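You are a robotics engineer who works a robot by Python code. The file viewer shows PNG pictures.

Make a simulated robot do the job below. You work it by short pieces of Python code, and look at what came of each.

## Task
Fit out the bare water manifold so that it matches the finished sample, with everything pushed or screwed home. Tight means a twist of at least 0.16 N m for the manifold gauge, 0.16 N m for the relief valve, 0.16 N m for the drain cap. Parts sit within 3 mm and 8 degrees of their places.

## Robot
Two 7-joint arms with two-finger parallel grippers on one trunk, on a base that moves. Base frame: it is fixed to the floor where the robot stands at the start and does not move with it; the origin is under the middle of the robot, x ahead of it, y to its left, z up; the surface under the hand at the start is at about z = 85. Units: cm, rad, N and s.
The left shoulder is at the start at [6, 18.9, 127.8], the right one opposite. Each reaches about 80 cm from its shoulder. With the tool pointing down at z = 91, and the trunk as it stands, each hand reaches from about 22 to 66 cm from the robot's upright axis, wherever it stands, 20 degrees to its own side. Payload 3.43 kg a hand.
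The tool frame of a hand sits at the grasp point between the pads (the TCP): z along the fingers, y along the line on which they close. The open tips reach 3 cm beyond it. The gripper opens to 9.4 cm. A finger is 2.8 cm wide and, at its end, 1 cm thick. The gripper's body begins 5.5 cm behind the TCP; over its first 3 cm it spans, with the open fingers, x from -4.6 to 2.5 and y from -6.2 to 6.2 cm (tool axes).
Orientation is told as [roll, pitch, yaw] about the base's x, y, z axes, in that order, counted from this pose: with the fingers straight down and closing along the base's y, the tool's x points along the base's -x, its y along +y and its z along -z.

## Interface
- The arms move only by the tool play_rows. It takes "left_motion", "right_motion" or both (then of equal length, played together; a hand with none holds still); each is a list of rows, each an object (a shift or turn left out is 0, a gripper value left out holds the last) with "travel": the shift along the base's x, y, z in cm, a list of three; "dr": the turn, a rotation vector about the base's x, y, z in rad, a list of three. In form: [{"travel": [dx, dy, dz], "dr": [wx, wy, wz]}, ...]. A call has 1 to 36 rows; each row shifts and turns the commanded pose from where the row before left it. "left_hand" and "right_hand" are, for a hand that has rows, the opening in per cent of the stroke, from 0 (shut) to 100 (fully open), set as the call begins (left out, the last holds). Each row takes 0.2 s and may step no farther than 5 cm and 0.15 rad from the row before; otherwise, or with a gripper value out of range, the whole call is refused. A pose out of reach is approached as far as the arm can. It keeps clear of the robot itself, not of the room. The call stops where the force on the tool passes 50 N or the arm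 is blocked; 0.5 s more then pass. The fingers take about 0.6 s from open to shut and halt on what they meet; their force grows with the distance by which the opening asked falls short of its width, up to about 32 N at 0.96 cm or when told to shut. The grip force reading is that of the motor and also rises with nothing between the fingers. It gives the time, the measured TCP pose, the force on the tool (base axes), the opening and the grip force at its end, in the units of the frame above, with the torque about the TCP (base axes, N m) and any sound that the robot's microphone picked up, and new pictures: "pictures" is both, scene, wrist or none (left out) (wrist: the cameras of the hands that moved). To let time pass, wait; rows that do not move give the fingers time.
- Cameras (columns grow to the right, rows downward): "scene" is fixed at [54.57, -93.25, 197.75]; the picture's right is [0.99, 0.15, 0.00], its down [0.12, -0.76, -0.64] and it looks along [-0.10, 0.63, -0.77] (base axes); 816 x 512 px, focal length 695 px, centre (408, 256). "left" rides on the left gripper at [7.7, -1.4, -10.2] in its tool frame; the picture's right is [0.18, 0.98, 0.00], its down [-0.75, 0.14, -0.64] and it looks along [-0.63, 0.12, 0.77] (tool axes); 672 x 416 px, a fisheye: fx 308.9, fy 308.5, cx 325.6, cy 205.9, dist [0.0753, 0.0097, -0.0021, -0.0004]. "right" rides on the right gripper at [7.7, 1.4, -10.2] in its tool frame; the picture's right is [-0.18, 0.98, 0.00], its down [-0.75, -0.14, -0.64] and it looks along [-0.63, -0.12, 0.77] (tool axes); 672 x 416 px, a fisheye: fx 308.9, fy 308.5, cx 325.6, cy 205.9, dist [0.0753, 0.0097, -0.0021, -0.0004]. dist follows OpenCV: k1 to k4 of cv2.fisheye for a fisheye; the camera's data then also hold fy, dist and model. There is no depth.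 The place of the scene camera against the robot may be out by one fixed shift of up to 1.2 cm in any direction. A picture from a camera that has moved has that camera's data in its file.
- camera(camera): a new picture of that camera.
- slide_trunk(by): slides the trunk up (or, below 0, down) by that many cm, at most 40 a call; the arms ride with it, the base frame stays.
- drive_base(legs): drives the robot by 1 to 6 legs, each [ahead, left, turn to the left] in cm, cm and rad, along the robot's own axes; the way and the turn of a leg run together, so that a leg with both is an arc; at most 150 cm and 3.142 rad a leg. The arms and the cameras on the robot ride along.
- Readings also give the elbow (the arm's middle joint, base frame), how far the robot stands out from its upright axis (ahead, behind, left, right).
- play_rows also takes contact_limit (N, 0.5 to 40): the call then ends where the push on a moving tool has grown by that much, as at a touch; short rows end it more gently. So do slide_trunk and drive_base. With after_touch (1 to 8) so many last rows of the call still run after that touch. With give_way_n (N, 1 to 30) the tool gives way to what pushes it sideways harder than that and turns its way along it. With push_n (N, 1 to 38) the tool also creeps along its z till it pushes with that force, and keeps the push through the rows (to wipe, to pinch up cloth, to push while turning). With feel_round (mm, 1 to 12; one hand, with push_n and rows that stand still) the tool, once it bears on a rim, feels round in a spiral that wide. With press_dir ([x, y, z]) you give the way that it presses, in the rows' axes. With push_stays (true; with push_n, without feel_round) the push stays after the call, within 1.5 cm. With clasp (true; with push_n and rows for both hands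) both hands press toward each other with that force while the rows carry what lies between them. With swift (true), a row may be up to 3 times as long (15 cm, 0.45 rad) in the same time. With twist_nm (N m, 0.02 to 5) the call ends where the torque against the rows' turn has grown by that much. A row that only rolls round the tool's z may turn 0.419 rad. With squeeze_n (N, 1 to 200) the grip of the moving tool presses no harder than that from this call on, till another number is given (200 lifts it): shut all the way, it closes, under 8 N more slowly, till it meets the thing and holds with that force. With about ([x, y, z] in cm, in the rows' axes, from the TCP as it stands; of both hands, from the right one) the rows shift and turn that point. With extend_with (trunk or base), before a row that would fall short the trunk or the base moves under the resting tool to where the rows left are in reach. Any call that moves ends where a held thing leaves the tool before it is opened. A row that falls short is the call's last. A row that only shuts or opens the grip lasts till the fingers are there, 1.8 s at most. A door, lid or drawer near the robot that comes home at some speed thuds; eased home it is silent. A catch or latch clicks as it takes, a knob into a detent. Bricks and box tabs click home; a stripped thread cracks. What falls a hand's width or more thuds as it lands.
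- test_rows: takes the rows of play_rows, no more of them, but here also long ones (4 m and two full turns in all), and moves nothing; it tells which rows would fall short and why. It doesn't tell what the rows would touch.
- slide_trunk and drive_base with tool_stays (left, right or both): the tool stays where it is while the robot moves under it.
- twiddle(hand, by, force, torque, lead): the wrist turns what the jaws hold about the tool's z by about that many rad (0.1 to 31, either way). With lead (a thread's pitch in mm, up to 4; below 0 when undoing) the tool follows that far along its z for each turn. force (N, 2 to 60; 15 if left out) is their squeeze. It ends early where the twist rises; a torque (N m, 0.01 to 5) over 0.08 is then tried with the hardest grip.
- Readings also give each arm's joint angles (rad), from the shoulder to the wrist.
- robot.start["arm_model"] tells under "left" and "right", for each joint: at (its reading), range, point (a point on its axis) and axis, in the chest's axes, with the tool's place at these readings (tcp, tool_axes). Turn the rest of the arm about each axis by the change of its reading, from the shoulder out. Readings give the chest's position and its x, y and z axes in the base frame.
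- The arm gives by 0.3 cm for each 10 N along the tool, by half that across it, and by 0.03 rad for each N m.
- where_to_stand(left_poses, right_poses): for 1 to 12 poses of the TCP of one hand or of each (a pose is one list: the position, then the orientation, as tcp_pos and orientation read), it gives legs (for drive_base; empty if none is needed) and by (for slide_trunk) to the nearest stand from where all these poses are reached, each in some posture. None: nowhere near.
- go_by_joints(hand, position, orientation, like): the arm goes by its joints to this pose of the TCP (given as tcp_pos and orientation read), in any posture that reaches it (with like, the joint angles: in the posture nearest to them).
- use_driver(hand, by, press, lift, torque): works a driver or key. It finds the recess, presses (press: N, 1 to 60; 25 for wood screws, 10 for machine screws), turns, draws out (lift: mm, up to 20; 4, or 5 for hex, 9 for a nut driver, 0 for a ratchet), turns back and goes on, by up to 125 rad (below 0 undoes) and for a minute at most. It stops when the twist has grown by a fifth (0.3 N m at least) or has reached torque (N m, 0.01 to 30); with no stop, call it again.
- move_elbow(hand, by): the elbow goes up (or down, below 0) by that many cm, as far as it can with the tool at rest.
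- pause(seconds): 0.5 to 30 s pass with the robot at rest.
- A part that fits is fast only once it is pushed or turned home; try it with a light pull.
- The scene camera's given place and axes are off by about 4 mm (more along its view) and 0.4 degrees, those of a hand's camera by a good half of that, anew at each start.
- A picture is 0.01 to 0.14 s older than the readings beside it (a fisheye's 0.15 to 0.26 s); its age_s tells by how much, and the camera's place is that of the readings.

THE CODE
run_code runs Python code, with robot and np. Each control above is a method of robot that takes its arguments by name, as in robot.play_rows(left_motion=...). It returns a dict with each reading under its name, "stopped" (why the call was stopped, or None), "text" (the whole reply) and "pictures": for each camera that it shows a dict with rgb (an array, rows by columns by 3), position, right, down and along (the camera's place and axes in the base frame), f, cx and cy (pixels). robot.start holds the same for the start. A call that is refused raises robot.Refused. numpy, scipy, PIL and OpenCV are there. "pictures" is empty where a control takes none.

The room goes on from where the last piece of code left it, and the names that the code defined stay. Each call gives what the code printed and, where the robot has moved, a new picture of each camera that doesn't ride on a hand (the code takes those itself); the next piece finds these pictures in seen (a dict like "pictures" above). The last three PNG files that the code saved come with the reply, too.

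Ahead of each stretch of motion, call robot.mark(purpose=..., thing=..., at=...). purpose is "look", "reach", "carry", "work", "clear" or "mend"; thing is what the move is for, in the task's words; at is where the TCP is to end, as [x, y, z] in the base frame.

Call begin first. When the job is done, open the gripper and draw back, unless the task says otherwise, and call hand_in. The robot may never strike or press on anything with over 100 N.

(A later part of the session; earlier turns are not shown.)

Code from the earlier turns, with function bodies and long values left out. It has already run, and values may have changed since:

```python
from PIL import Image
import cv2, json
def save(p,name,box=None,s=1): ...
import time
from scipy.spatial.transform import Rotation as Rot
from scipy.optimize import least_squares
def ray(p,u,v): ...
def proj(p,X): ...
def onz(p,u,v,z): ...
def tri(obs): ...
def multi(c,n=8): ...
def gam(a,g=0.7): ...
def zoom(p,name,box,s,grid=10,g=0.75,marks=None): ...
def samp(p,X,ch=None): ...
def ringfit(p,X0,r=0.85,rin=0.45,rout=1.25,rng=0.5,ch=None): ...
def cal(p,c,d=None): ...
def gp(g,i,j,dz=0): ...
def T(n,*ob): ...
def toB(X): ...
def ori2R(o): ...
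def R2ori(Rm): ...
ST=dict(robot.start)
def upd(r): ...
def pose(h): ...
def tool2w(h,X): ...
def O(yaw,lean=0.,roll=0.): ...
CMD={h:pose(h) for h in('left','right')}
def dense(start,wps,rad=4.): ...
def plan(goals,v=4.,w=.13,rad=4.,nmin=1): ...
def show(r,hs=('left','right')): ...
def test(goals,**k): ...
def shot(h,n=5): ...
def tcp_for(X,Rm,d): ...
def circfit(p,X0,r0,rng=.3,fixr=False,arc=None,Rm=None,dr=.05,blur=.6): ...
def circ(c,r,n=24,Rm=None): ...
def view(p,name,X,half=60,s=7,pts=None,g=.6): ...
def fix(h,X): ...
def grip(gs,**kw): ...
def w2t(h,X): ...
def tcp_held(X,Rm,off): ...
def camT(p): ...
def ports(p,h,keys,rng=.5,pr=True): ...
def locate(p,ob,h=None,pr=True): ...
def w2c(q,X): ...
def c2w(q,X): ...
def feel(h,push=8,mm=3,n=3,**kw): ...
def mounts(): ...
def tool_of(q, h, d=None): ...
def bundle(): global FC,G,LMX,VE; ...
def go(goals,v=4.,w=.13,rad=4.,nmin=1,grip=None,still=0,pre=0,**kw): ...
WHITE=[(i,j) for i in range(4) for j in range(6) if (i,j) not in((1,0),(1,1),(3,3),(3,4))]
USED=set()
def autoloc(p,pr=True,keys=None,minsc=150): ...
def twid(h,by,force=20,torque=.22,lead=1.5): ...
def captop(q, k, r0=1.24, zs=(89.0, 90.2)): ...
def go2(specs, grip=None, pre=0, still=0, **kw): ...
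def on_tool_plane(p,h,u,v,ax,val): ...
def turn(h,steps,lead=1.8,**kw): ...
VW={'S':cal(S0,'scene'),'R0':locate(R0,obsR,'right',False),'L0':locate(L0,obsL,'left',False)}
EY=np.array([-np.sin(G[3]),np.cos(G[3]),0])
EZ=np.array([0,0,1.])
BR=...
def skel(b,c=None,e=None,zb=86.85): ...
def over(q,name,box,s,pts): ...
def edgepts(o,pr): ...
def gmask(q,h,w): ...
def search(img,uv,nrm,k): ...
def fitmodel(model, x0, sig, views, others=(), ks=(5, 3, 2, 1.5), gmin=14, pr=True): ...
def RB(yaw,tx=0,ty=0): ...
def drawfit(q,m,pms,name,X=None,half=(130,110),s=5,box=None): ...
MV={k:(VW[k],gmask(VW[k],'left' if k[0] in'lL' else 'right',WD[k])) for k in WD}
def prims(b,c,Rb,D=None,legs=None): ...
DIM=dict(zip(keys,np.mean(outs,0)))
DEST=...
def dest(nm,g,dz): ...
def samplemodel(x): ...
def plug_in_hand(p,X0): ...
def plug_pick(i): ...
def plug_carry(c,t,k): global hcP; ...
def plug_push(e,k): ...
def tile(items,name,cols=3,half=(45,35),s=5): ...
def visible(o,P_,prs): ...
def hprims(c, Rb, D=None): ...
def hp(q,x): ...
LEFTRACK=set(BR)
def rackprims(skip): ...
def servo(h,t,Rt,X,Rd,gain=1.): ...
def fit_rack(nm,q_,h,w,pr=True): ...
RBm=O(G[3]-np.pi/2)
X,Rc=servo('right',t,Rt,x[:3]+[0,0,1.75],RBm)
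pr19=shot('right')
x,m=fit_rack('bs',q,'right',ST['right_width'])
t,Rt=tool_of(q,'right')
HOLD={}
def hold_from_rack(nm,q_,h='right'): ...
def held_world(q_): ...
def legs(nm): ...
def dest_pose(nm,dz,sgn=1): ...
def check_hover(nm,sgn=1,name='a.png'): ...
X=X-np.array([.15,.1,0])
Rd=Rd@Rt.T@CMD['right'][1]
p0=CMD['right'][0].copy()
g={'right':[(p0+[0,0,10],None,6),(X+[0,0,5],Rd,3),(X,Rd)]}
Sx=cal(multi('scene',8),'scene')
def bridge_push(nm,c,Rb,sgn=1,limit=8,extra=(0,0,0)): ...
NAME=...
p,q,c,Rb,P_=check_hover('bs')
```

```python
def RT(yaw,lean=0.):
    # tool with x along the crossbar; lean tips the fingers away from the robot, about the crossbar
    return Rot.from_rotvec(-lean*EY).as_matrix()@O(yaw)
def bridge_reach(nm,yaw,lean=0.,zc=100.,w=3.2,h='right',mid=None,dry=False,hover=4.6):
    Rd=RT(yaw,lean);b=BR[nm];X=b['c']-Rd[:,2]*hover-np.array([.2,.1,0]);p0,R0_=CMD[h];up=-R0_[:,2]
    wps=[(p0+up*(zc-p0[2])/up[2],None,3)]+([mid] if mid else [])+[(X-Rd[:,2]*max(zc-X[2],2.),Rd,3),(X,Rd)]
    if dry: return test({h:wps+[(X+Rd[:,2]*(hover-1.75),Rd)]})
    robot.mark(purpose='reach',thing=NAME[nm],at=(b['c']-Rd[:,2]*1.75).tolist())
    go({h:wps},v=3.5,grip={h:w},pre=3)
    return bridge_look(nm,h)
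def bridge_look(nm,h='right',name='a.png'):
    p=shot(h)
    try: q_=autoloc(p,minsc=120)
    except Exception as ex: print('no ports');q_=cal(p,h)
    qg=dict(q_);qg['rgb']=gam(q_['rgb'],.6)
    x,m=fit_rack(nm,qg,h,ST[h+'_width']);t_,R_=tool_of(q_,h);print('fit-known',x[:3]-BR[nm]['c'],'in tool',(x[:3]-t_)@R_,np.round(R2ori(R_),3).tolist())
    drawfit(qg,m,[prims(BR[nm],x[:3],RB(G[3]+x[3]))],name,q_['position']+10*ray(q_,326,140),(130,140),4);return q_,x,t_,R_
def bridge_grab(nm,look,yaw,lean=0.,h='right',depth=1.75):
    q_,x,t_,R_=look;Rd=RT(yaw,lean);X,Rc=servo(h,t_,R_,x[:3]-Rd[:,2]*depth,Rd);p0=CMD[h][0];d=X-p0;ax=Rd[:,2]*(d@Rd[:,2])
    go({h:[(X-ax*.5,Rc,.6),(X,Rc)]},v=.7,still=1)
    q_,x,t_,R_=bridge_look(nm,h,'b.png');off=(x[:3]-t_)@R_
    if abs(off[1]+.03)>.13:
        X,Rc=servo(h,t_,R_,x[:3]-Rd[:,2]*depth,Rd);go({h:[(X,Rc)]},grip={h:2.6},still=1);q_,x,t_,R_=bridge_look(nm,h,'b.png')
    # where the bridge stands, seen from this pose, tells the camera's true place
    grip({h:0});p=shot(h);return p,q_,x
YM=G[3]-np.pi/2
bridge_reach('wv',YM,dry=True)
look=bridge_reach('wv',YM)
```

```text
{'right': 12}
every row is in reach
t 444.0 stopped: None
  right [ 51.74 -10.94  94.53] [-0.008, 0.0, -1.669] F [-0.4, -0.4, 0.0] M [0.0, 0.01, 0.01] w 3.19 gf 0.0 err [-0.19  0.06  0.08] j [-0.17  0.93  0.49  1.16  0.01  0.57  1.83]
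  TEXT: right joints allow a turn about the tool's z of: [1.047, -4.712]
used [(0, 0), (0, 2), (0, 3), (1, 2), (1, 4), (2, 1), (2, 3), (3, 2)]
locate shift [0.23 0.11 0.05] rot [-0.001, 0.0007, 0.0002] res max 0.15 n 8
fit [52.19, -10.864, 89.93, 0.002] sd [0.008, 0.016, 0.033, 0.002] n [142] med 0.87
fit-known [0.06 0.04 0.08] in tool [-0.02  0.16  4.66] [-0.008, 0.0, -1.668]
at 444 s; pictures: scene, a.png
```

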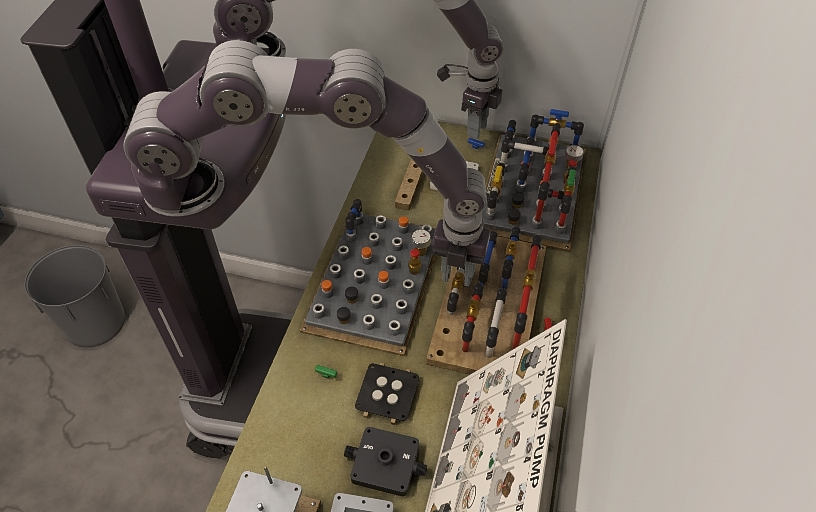

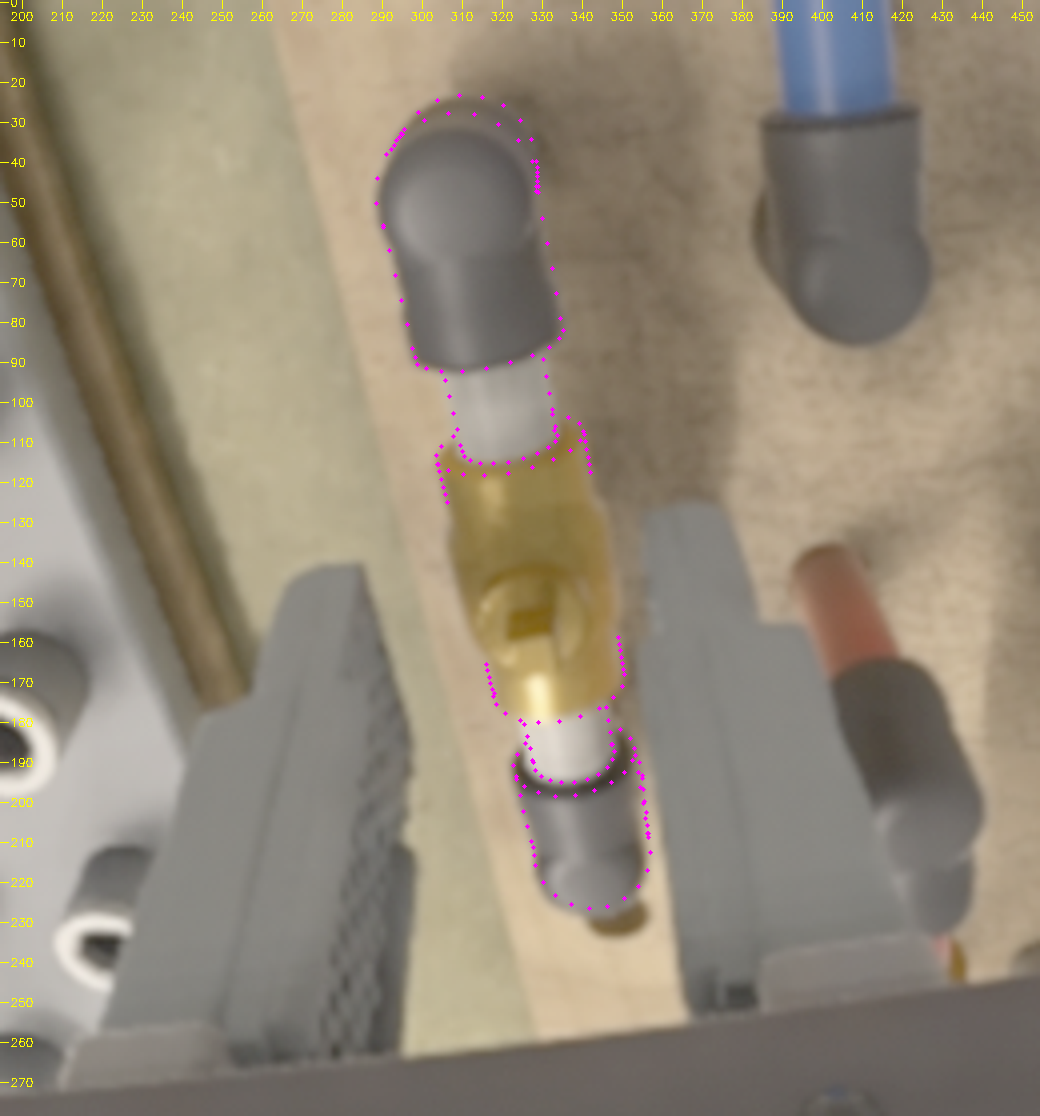

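```python
p,q0,x=bridge_grab('wv',look,YM)
q=autoloc(p,minsc=120);hold_from_rack('wv',q)
qg=dict(q);qg['rgb']=gam(q['rgb'],.6);x,m=fit_rack('wv',qg,'right',ST['right_width']);print(x[:3]-BR['wv']['c'])
drawfit(qg,m,[prims(BR['wv'],BR['wv']['c'],RB(G[3]))],'a.png',q['position']+10*ray(q,326,140),(130,140),4)
```

```text
t 445.5 stopped: None
  right [ 51.93 -11.05  91.41] [0.007, 0.001, -1.677] F [0.2, -0.3, 0.1] M [-0.01, -0.01, -0.01] w 3.19 gf 0.1 err [-0.12 -0.02 -0.13] j [-0.17  1.01  0.49  1.11  0.    0.52  1.84]
  TEXT: right joints allow a turn about the tool's z of: [1.047, -4.712]
used [(0, 0), (0, 2), (1, 2), (2, 3), (3, 2)]
locate shift [ 0.29 -0.04 -0.02] rot [-0.001, 0.0007, -0.0025] res max 0.23 n 5
fit [52.121, -10.915, 89.851, 0.003] sd [0.005, 0.007, 0.009, 0.001] n [145] med 0.95
fit-known [-0.01 -0.01  0.  ] in tool [ 0.05 -0.07  1.59] [0.006, 0.002, -1.678]
t 446.1 stopped: None
  right [ 51.96 -11.08  91.43] [0.007, 0.001, -1.677] F [-0.7, -0.4, -0.4] M [-0.03, 0.01, -0.02] w 1.96 gf 32.2 err [-0.09 -0.05 -0.11] j [-0.17  1.01  0.49  1.11  0.    0.52  1.84]
  TEXT: right joints allow a turn about the tool's z of: [1.047, -4.712]
used [(0, 0), (0, 2), (1, 2), (2, 3), (3, 2)]
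locate shift [ 0.26  0.03 -0.12] rot [-0.001, 0.0006, -0.0025] res max 0.22 n 5
in tool [ 0.03 -0.06  1.52] [3.141, -0.005, 1.566]
fit [52.156, -10.934, 89.856, 0.001] sd [0.008, 0.009, 0.013, 0.002] n [79] med 0.83
[ 0.02 -0.03  0.  ]
at 446 s; pictures: scene, b.png, a.png
```

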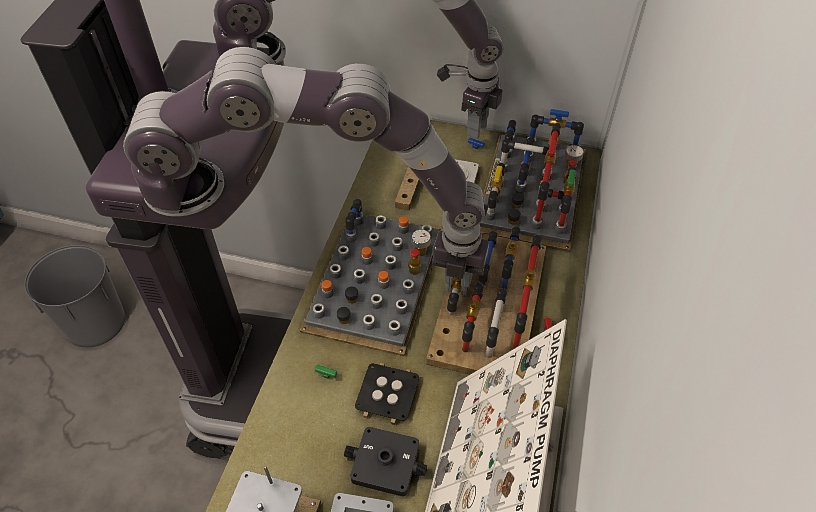

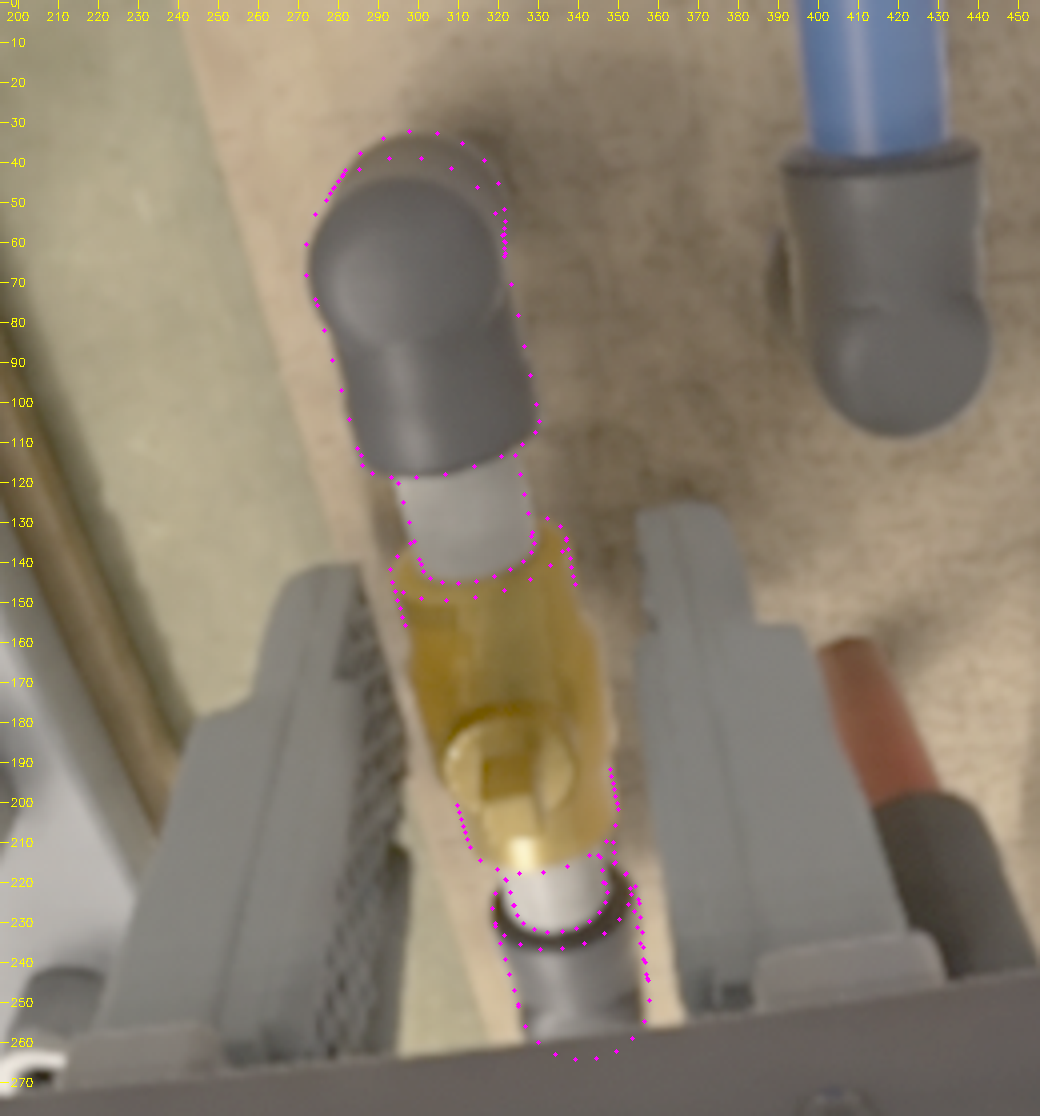

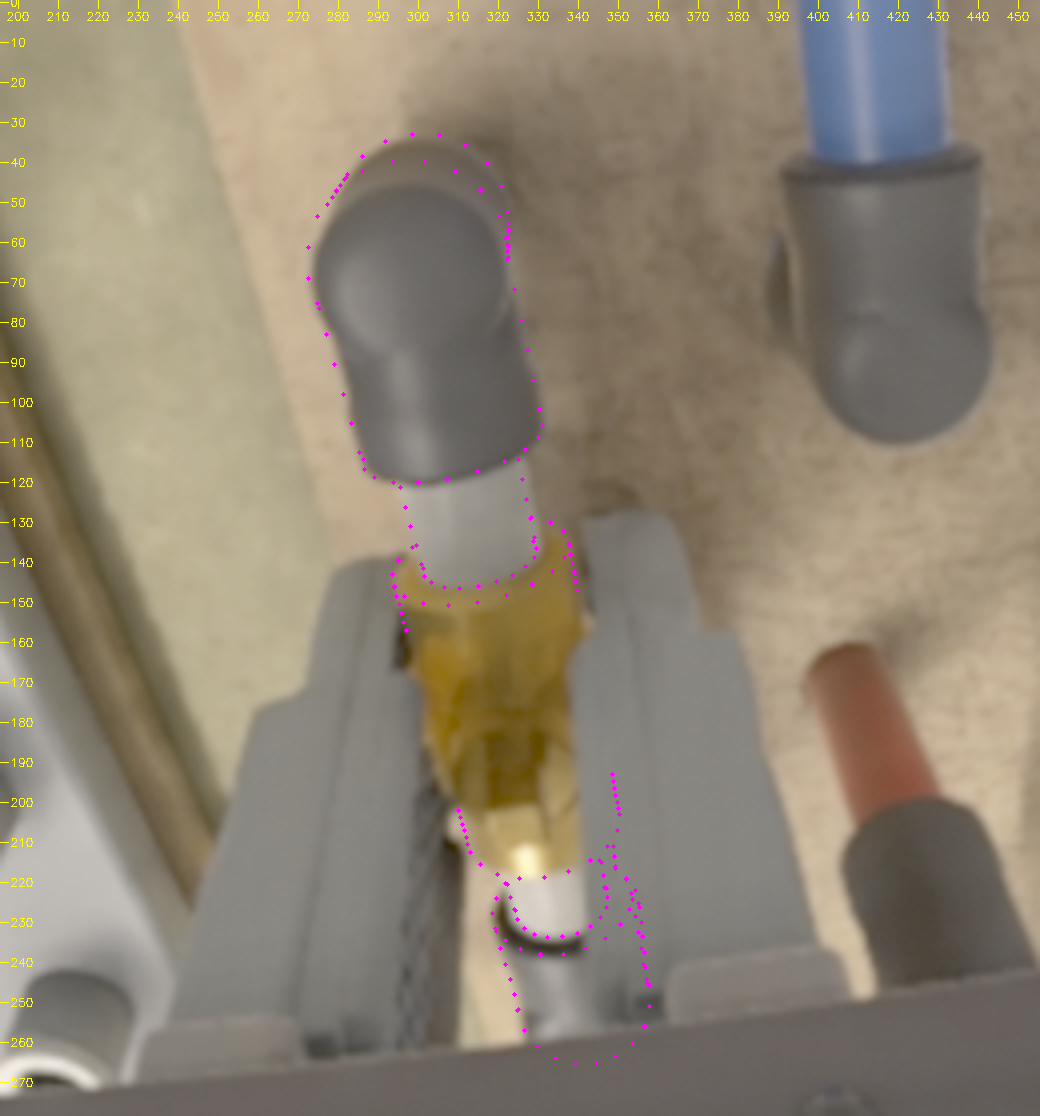

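```python
def bridge_carry(nm,zc,sgn=1,bias=(.15,.1,0),dry=False,mid=None,rad=3):
    h=HOLD['h'];LEFTRACK.discard(nm);X,Rd=dest_pose(nm,3.0,sgn);X=X-np.array(bias);p0=CMD[h][0].copy()
    g={h:[(np.array([p0[0],p0[1],zc]),None,rad)]+([mid] if mid else [])+[(np.array([X[0],X[1],max(zc,X[2]+1)]),Rd,2.5),(X,Rd)]}
    if dry: return test(g,v=3.)
    robot.mark(purpose='carry',thing=NAME[nm],at=(X-[0,0,3.]).tolist())
    go(g,v=3.)
def refit_held(nm,q_,c,Rb,name='b.png',others=()):
    h=HOLD['h'];qg=dict(q_);qg['rgb']=gam(q_['rgb'],.6);m=gmask(q_,h,ST[h+'_width']);b=BR[nm]
    f=lambda x:(c+Rb@x[:3],Rb@Rot.from_rotvec(x[3:]).as_matrix())
    x=fitmodel(lambda x:prims(b,*f(x),legs=legs(nm)),np.zeros(6),np.array([.08,.08,.04,.01,.02,.015]),[(qg,m)],others,ks=(4,3,2,1.5))
    c2,R2=f(x);cd,yw=dest(nm,G,2.19)
    for s in(-1,1):
        tip=c2+s*b['L']/2*R2[:,1]-legs(nm)*R2[:,2];pt=min((gp(G,*k) for k in DEST[nm]),key=lambda P_:np.linalg.norm(P_-tip));print('  refit tip - port',tip-pt)
    return c2,R2
bridge_carry('wv',101.5,dry=True);bridge_carry('wv',101.5)
p,q,c,Rb,P_=check_hover('wv');c2,R2=refit_held('wv',q,c,Rb)
def scene_check(nm,c,Rb,name='c.png'):
    Sx=cal(multi('scene',8),'scene');pm=prims(BR[nm],c,Rb,legs=legs(nm));P_,_=edgepts(Sx['position'],pm);P_=P_[visible(Sx['position'],P_,[pm])]
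    view(Sx,name,c-[0,0,2],(50,55),9,np.vstack([P_[::2]]+[circ(gp(G,*k),1.05,10) for k in DEST[nm]]))
scene_check('wv',c2,R2)
```

```text
{'right': 15}
every row is in reach
t 449.8 stopped: None
  right [ 26.83 -15.78  96.47] [0.004, -0.002, -1.677] F [0.0, -0.7, -1.6] M [0.0, 0.0, 0.0] w 1.96 gf 32.4 err [-0.2  -0.23 -0.09] j [-0.15  0.3   0.96  2.01  0.   -0.14  1.83]
  TEXT: right joints allow a turn about the tool's z of: [4.014, -6.283]
used [(0, 2), (2, 0), (2, 1), (3, 0), (3, 1)]
locate shift [-0.03  0.1   0.09] rot [0.0017, 0.0003, 0.003] res max 0.29 n 5
bridge-home [-0.19 -0.1   3.05] rot [0.0018, 0.0022, 0.0041]
  leg tip - port [-0.18 -0.1   1.54]
  leg tip - port [-0.22 -0.09  1.56]
fit [0.01, -0.038, 0.007, -0.007, -0.01, 0.0] sd [0.007, 0.012, 0.02, 0.004, 0.01, 0.002] n [90] med 0.73
  refit tip - port [-0.13 -0.18  1.58]
  refit tip - port [-0.18 -0.17  1.53]
at 450 s; pictures: scene, a.png, c.png
```

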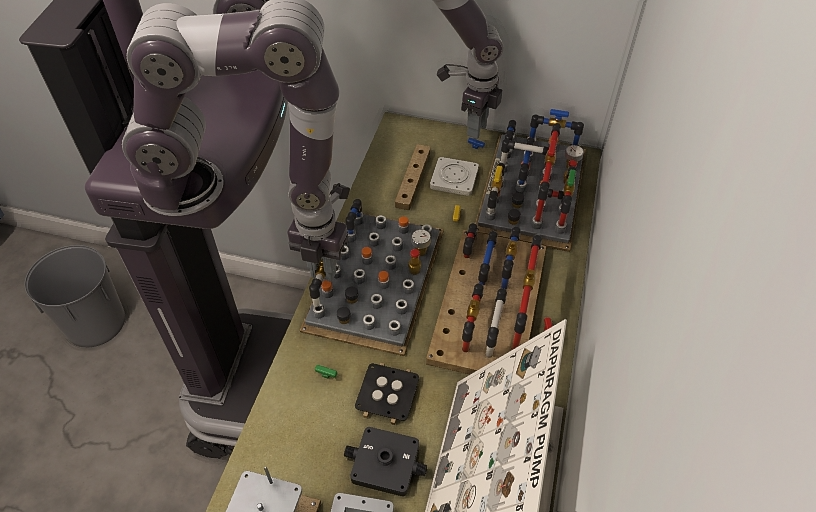

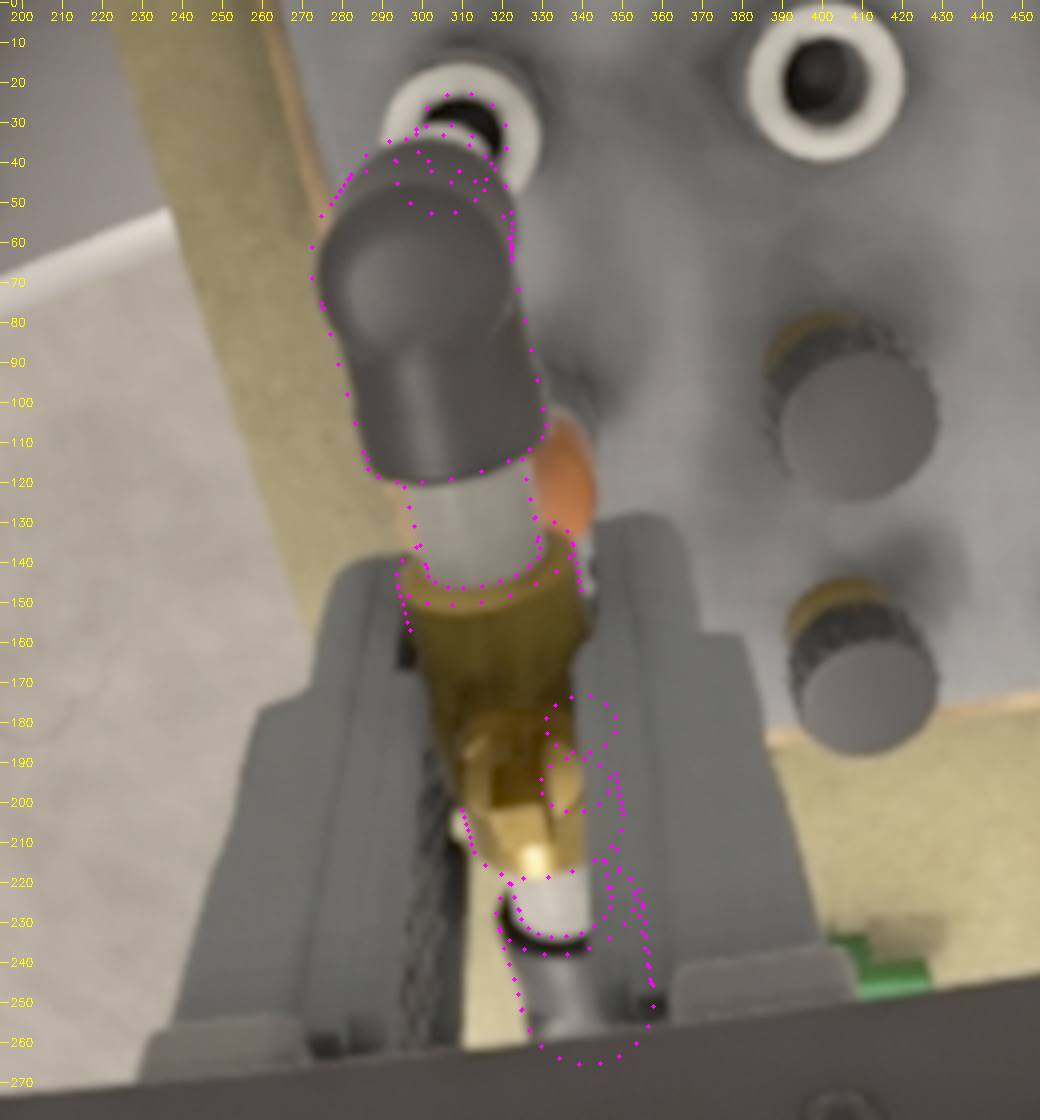

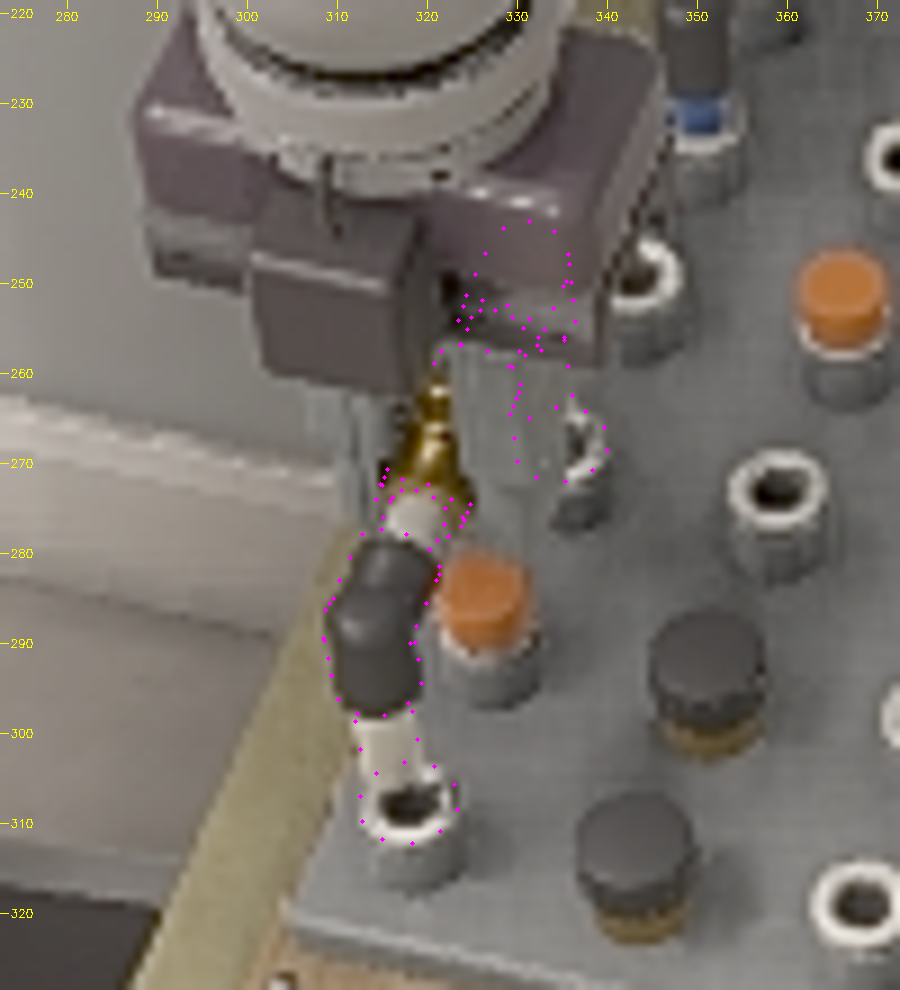

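```python
r=bridge_push('wv',c,Rb,limit=12,extra=(-.02,.03,0))
USED.update(DEST['wv']);p,q,c,Rb,P_=check_hover('wv');scene_check('wv',*[dest('wv',G,2.19)[0],RB(G[3])])
```

```text
t 453.1 stopped: stopped in row 14 (right hand): the force on the tool changed by as much as was asked; the commanded pose now lies on the row's line, as far along as the tool got
  right [ 27.01 -15.41  93.7 ] [0.007, 0.001, -1.676] F [-0.5, -1.2, -0.5] M [0.06, -0.03, -0.01] w 1.96 gf 32.2 err [0. 0. 0.] j [-0.16  0.4   1.    1.93  0.01 -0.19  1.83]
  TEXT: right joints allow a turn about the tool's z of: [4.014, -4.712] | heard: snap | stopped in row 14 (right hand): the force on the tool changed by as much as was asked; the commanded pose now lies on the row's line, as far along as the tool got
used [(2, 0), (2, 1), (3, 0), (3, 1)]
locate shift [0.12 0.14 0.03] rot [-0.0005, 0.0008, 0.0003] res max 0.07 n 4
bridge-home [0.02 0.07 0.09] rot [0.0007, -0.0019, 0.0027]
  leg tip - port [ 0.04  0.07 -1.41]
  leg tip - port [ 0.01  0.08 -1.4 ]
at 453 s; pictures: scene, a.png, c.png
```

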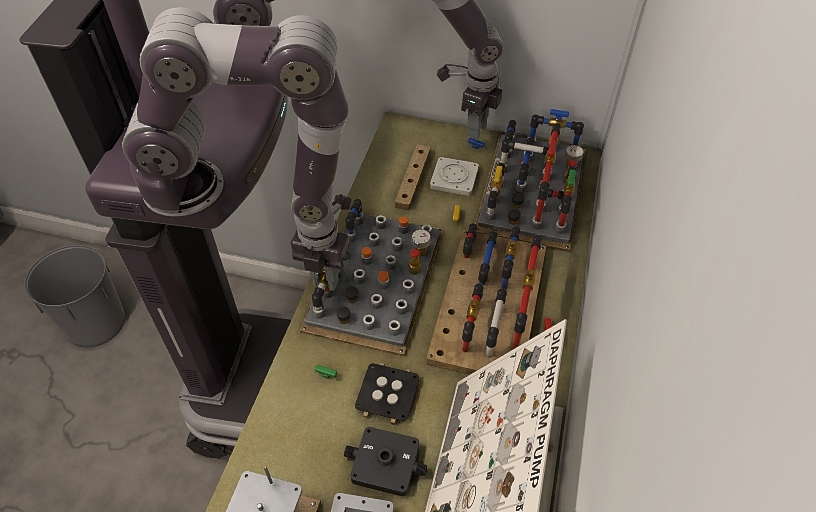

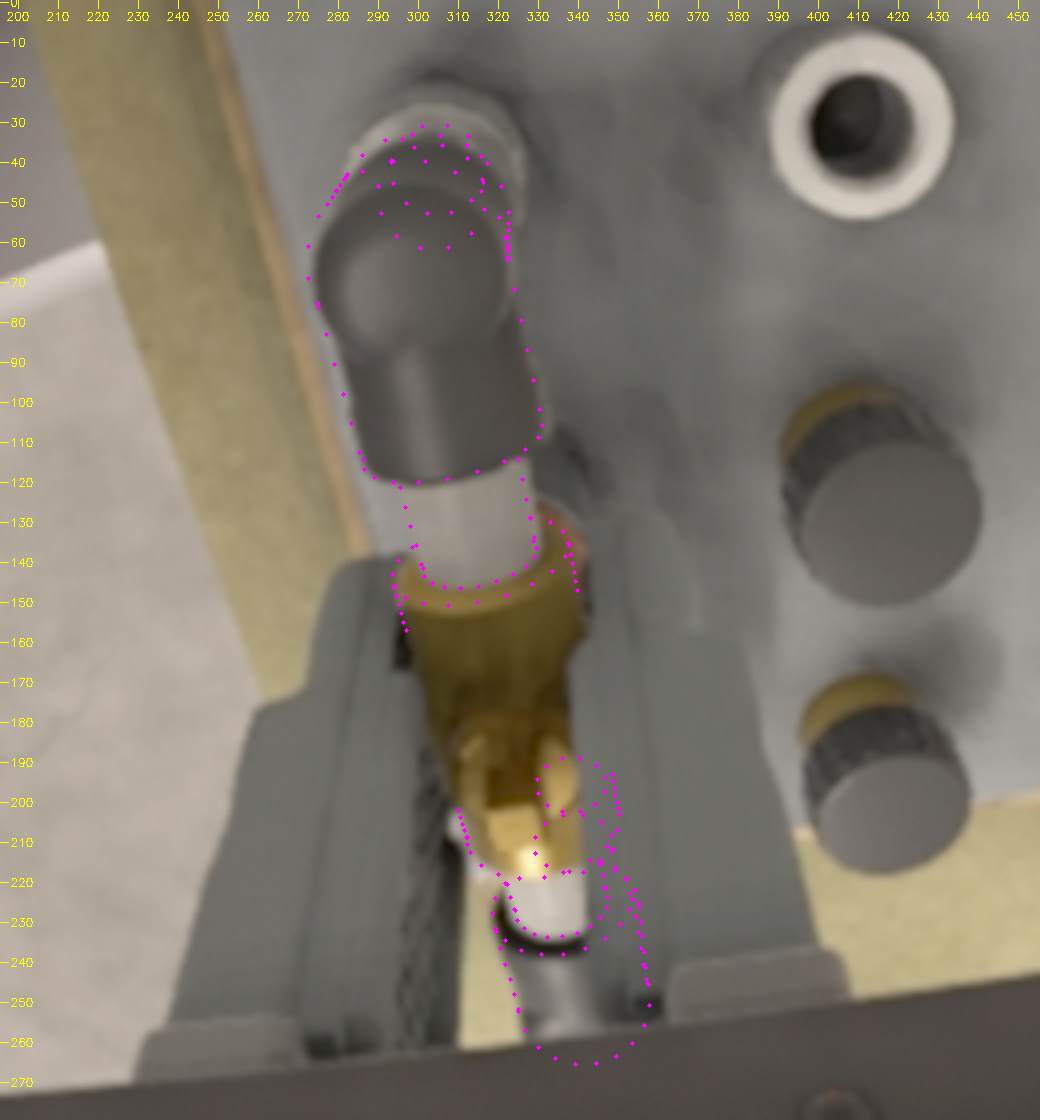

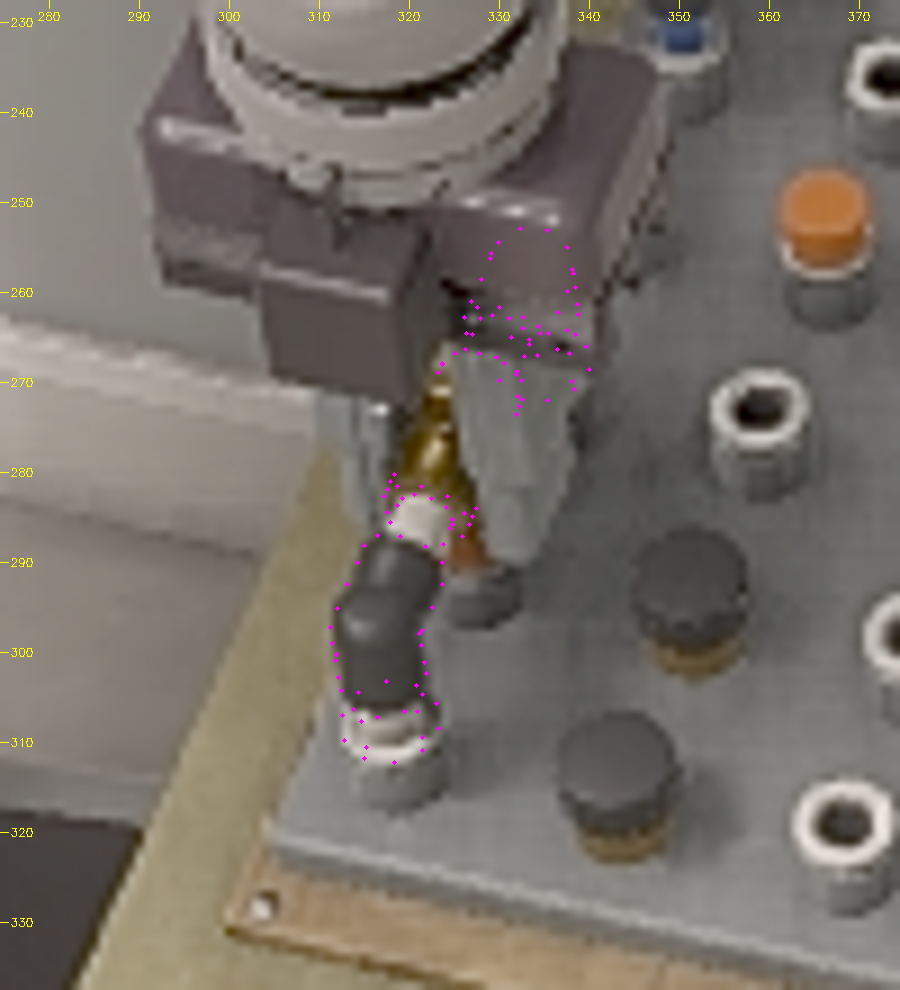

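```python
PLACED={'bs','wv'};PLUGS=[(0,1),(1,3),(2,2),(2,5)];EXTRA=[]
def worldprims():
    cy=[];ci=[];occ=[];U=EZ
    for k in WHITE:
        X=gp(G,*k);occ.append((X-2*U,X-.03*U,1.06));ci.append((X,U,1.08))
        if k not in USED: ci.append((X,U,.62))
        if k in PLUGS: cy.append((X+.12*U,X+1.15*U,.96));ci.append((X+1.2*U,U,.95))
    for k in((1,0),(1,1)): X=gp(G,*k);occ+=[(X-2*U,X,1.1),(X-.6*U,X+.5*U,1.24)];ci.append((X+.53*U,U,1.24))
    X=gp(G,3,3);occ+=[(X-2*U,X+.5*U,1.25),(X,X+3.75*U,.85)];ci.append((X+3.79*U,U,.87))
    X=gp(G,3,4);occ+=[(X-2*U,X+2*U,1.2),(X+1.75*U,X+3.02*U,1.93)]
    out=[(cy,[],ci,occ)]
    for nm in PLACED: c,yw=dest(nm,G,2.19);out.append(prims(BR[nm],c,RB(yw),legs=c[2]-G[2]))
    return out+rackprims(None)+EXTRA
def locate2(p,occl=(),pr=True,ks=(7,4,2.5,1.5),w=None):
    h=p['cam'];q0=cal(p,h);W=worldprims();img=cv2.GaussianBlur(gam(p['rgb'],.7).astype(np.float32),(0,0),.6);m=gmask(q0,h,w or ST[h+'_width']);e=np.zeros(6)
    for it,k in enumerate(ks):
        q_=cal(q0,h,e)
        if it in(0,2):
            PT=[edgepts(q_['position'],pm) for pm in W];P_=np.vstack([a for a,b in PT]);T_=np.vstack([b for a,b in PT]);uv=proj(q_,P_)
            ins=(uv[:,0]>2)&(uv[:,0]<669)&(uv[:,1]>2)&(uv[:,1]<413)&((P_-q_['position'])@q_['along']>0);ins[ins]&=m[np.round(uv[ins,1]).astype(int),np.round(uv[ins,0]).astype(int)]==0
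            P_=P_[ins];T_=T_[ins];v=visible(q_['position'],P_,W+[f(q_) for f in occl]);P_=P_[v];T_=T_[v]
        uv=proj(q_,P_);tv=proj(q_,P_+.01*T_)-uv;tv/=np.linalg.norm(tv,axis=1)[:,None]+1e-12;nr=np.stack([-tv[:,1],tv[:,0]],1)
        off,g=search(img,uv,nr,k);ok=g>12;tg=uv[ok]+off[ok,None]*nr[ok];wt=np.minimum(g[ok]/50,1)**.5
        f=lambda e:np.r_[((proj(cal(q0,h,e),P_[ok])-tg)*nr[ok]).sum(1)*wt/.8,e[:3]/.15,e[3:]/.002]
        o=least_squares(f,e,loss='cauchy',f_scale=max(.8,k/3),x_scale=[.1]*3+[.003]*3,max_nfev=20);e=o.x
    q_=cal(q0,h,e)
    if pr: print('locate2 shift',q_['position']-q0['position'],'rot',np.round(camT(q0)[1]@e[3:],4).tolist(),'n',ok.sum(),'med',np.median(np.abs(o.fun)).round(2))
    q_['pts']=P_;return q_
t0=time.time();q2=locate2(p);print(time.time()-t0,held_world(q2)[0]-dest('wv',G,2.19)[0])
def bridge_look(nm,h='right',name='a.png'):
    p=shot(h);q_=locate2(p);qg=dict(q_);qg['rgb']=gam(q_['rgb'],.6)
    x,m=fit_rack(nm,qg,h,ST[h+'_width']);t_,R_=tool_of(q_,h);print('fit-known',x[:3]-BR[nm]['c'],'in tool',(x[:3]-t_)@R_,np.round(R2ori(R_),3).tolist())
    zoom(q_,name,(0,0,672,416),2,grid=40,marks=None);a=np.array(Image.open(name))
    for u,v in proj(q_,q_['pts']): cv2.circle(a,(int(2*u+1),int(2*v+1)),1,(255,0,255),-1)
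    Image.fromarray(a).save(name);return q_,x,t_,R_
bridge_reach('rs',YM,dry=True)
look=bridge_reach('rs',YM)
```

```text
locate2 shift [0.1  0.15 0.01] rot [-0.0019, 0.0008, 0.0] n 405 med 0.35
0.9658913612365723 [0.   0.07 0.08]
{'right': 13}
every row is in reach
t 457.1 stopped: None
  right [53.3   1.06 94.33] [-0.003, -0.004, -1.675] F [0.0, -0.7, -0.1] M [-0.02, -0.05, 0.01] w 3.15 gf 0.1 err [ 0.15  0.13 -0.16] j [-0.4   1.21  0.29  0.94 -0.    0.7   2.08]
  TEXT: right joints allow a turn about the tool's z of: [0.873, -5.061]
locate2 shift [0.29 0.03 0.08] rot [-0.0008, -0.004, 0.0005] n 800 med 0.46
fit [53.352, 1.043, 89.889, 0.003] sd [0.007, 0.012, 0.01, 0.004] n [101] med 0.87
fit-known [ 0.    0.02 -0.  ] in tool [-0.14 -0.2   4.58] [0.0, -0.003, -1.677]
at 457 s; pictures: scene, a.png
```

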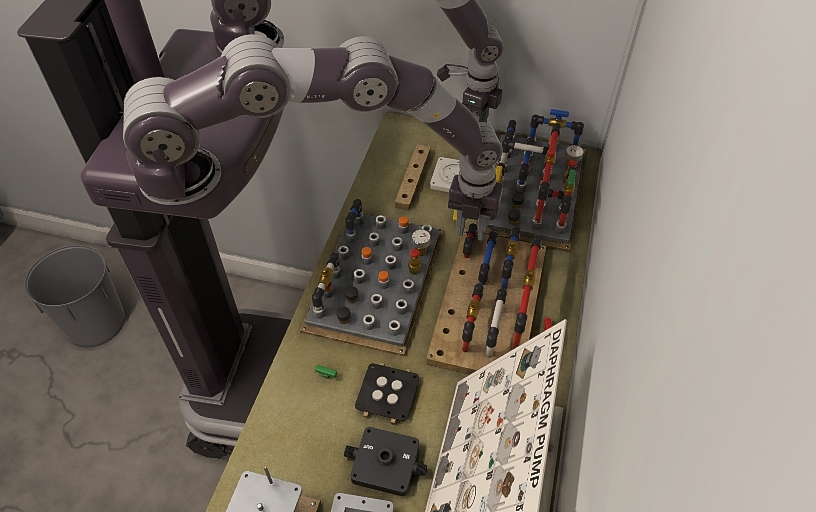

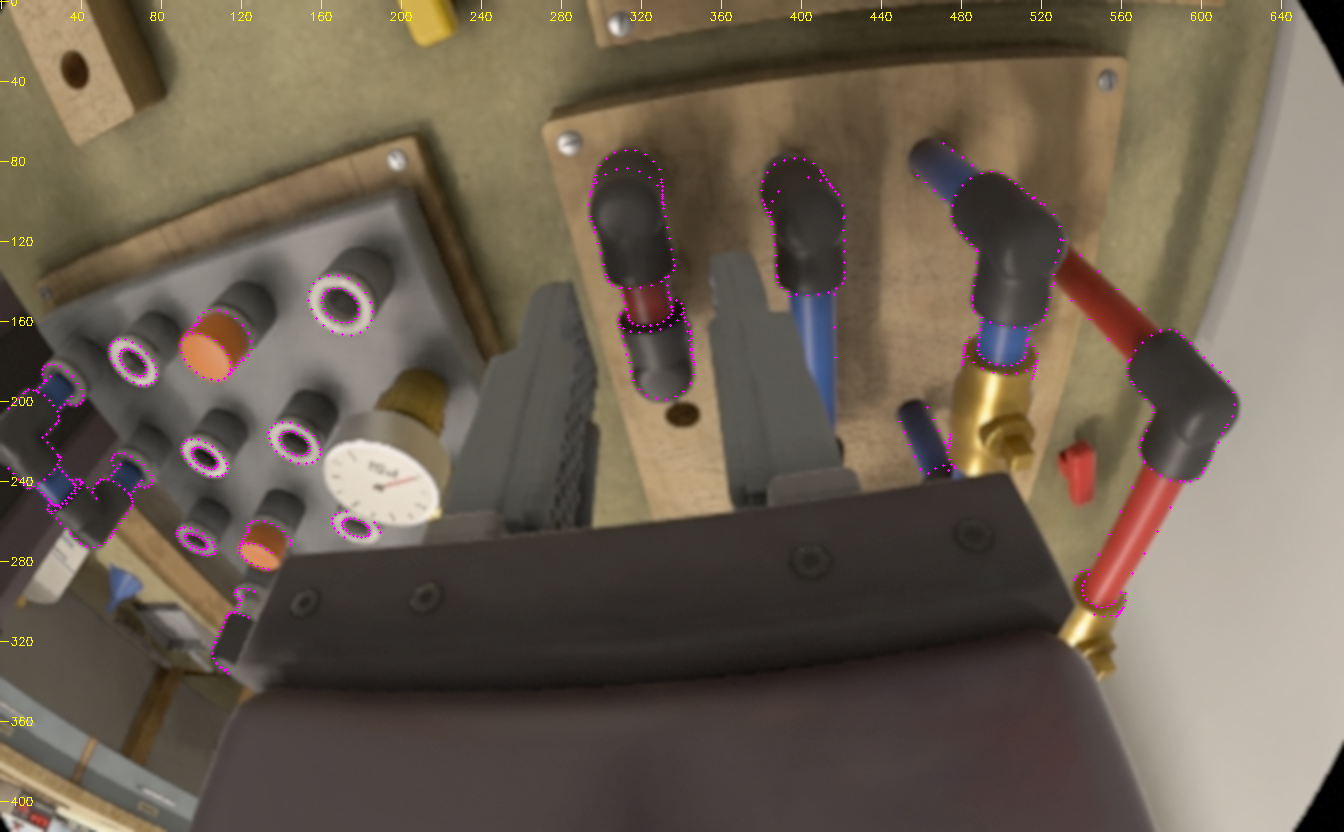

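```python
VW['rsA']=look[0];MV['rsA']=(look[0],gmask(look[0],'right',3.15))
def check_hover(nm,sgn=1,name='a.png'):
    b=BR[nm];p=shot(HOLD['h']);q_=locate2(p,[lambda qq:prims(b,*held_world(qq),legs=legs(nm))]);c,Rb=held_world(q_);cd,yw=dest(nm,G,2.19);Rd=RB(G[3]+sgn*(yw-G[3]))
    print('bridge-home',c-cd,'rot',np.round(Rot.from_matrix(Rb@Rd.T).as_rotvec(),4).tolist())
    for s in(-1,1): print('  leg tip - port',(c+s*b['L']/2*Rb[:,1]-legs(nm)*Rb[:,2])-(cd+s*b['L']/2*Rd[:,1]-(cd[2]-G[2])*EZ))
    pm=prims(b,c,Rb,legs=legs(nm));P_,_=edgepts(q_['position'],pm);P_=P_[visible(q_['position'],P_,[pm])]
    P_=np.vstack([P_]+[circ(gp(G,*k),.62,12) for k in DEST[nm]]+[circ(c+s*b['L']/2*Rb[:,1]-legs(nm)*Rb[:,2],.58,12) for s in(-1,1)])
    view(q_,name,q_['position']+10*ray(q_,326,140),(130,140),4,P_,g=.6);return p,q_,c,Rb,P_
p,q0,x=bridge_grab('rs',look,YM)
q=locate2(p);hold_from_rack('rs',q)
bridge_carry('rs',101.5,dry=True);bridge_carry('rs',101.5)
p,q,c,Rb,P_=check_hover('rs');c2,R2=refit_held('rs',q,c,Rb);scene_check('rs',c,Rb)
```

```text
t 459.2 stopped: None
  right [53.07  0.97 91.58] [-0.003, -0.004, -1.675] F [-0.1, -0.2, -0.2] M [-0.01, 0.02, 0.0] w 3.15 gf 0.0 err [ 0.13  0.18 -0.08] j [-0.4   1.28  0.29  0.89 -0.    0.68  2.08]
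  TEXT: right joints allow a turn about the tool's z of: [0.873, -5.061]
locate2 shift [ 0.3   0.13 -0.04] rot [-0.0026, -0.0006, -0.0005] n 707 med 0.43
fit [53.362, 1.055, 89.892, 0.001] sd [0.007, 0.012, 0.01, 0.003] n [94] med 0.8
fit-known [0.01 0.03 0.  ] in tool [0.03 0.06 1.72] [-0.001, -0.005, -1.677]
t 459.8 stopped: None
  right [53.1   0.94 91.59] [-0.007, 0.004, -1.677] F [-1.4, -0.4, 0.8] M [-0.05, 0.02, -0.01] w 1.79 gf 32.3 err [ 0.16  0.15 -0.07] j [-0.39  1.28  0.29  0.89  0.01  0.68  2.06]
  TEXT: right joints allow a turn about the tool's z of: [0.873, -5.061]
locate2 shift [ 0.22  0.02 -0.08] rot [-0.0037, -0.0019, -0.001] n 663 med 0.5
in tool [0.06 0.07 1.72] [3.14, 0.005, 1.566]
{'right': 18}
every row is in reach
t 464.5 stopped: None
  right [ 39.54 -16.78  96.78] [-0.005, 0.0, -0.109] F [-0.4, -0.1, -0.5] M [-0.01, 0.01, -0.03] w 1.79 gf 32.2 err [ 0.07  0.06 -0.02] j [-0.06  0.62  0.7   1.65 -0.04  0.16  0.22]
  TEXT: right joints allow a turn about the tool's z of: [2.793, -3.142]
locate2 shift [ 0.03 -0.09 -0.02] rot [0.0001, -0.0037, -0.001] n 496 med 0.32
bridge-home [-0.05 -0.05  2.91] rot [-0.0042, -0.0052, -0.0039]
  leg tip - port [-0.03 -0.07  1.42]
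  leg tip - port [-0.03 -0.06  1.4 ]
fit [-0.148, 0.031, 0.022, 0.0, -0.05, -0.009] sd [0.03, 0.018, 0.036, 0.008, 0.007, 0.014] n [50] med 0.49
  refit tip - port [-0.05 -0.    1.45]
  refit tip - port [-0.05  0.06  1.42]
at 465 s; pictures: scene, b.png, a.png, c.png
```

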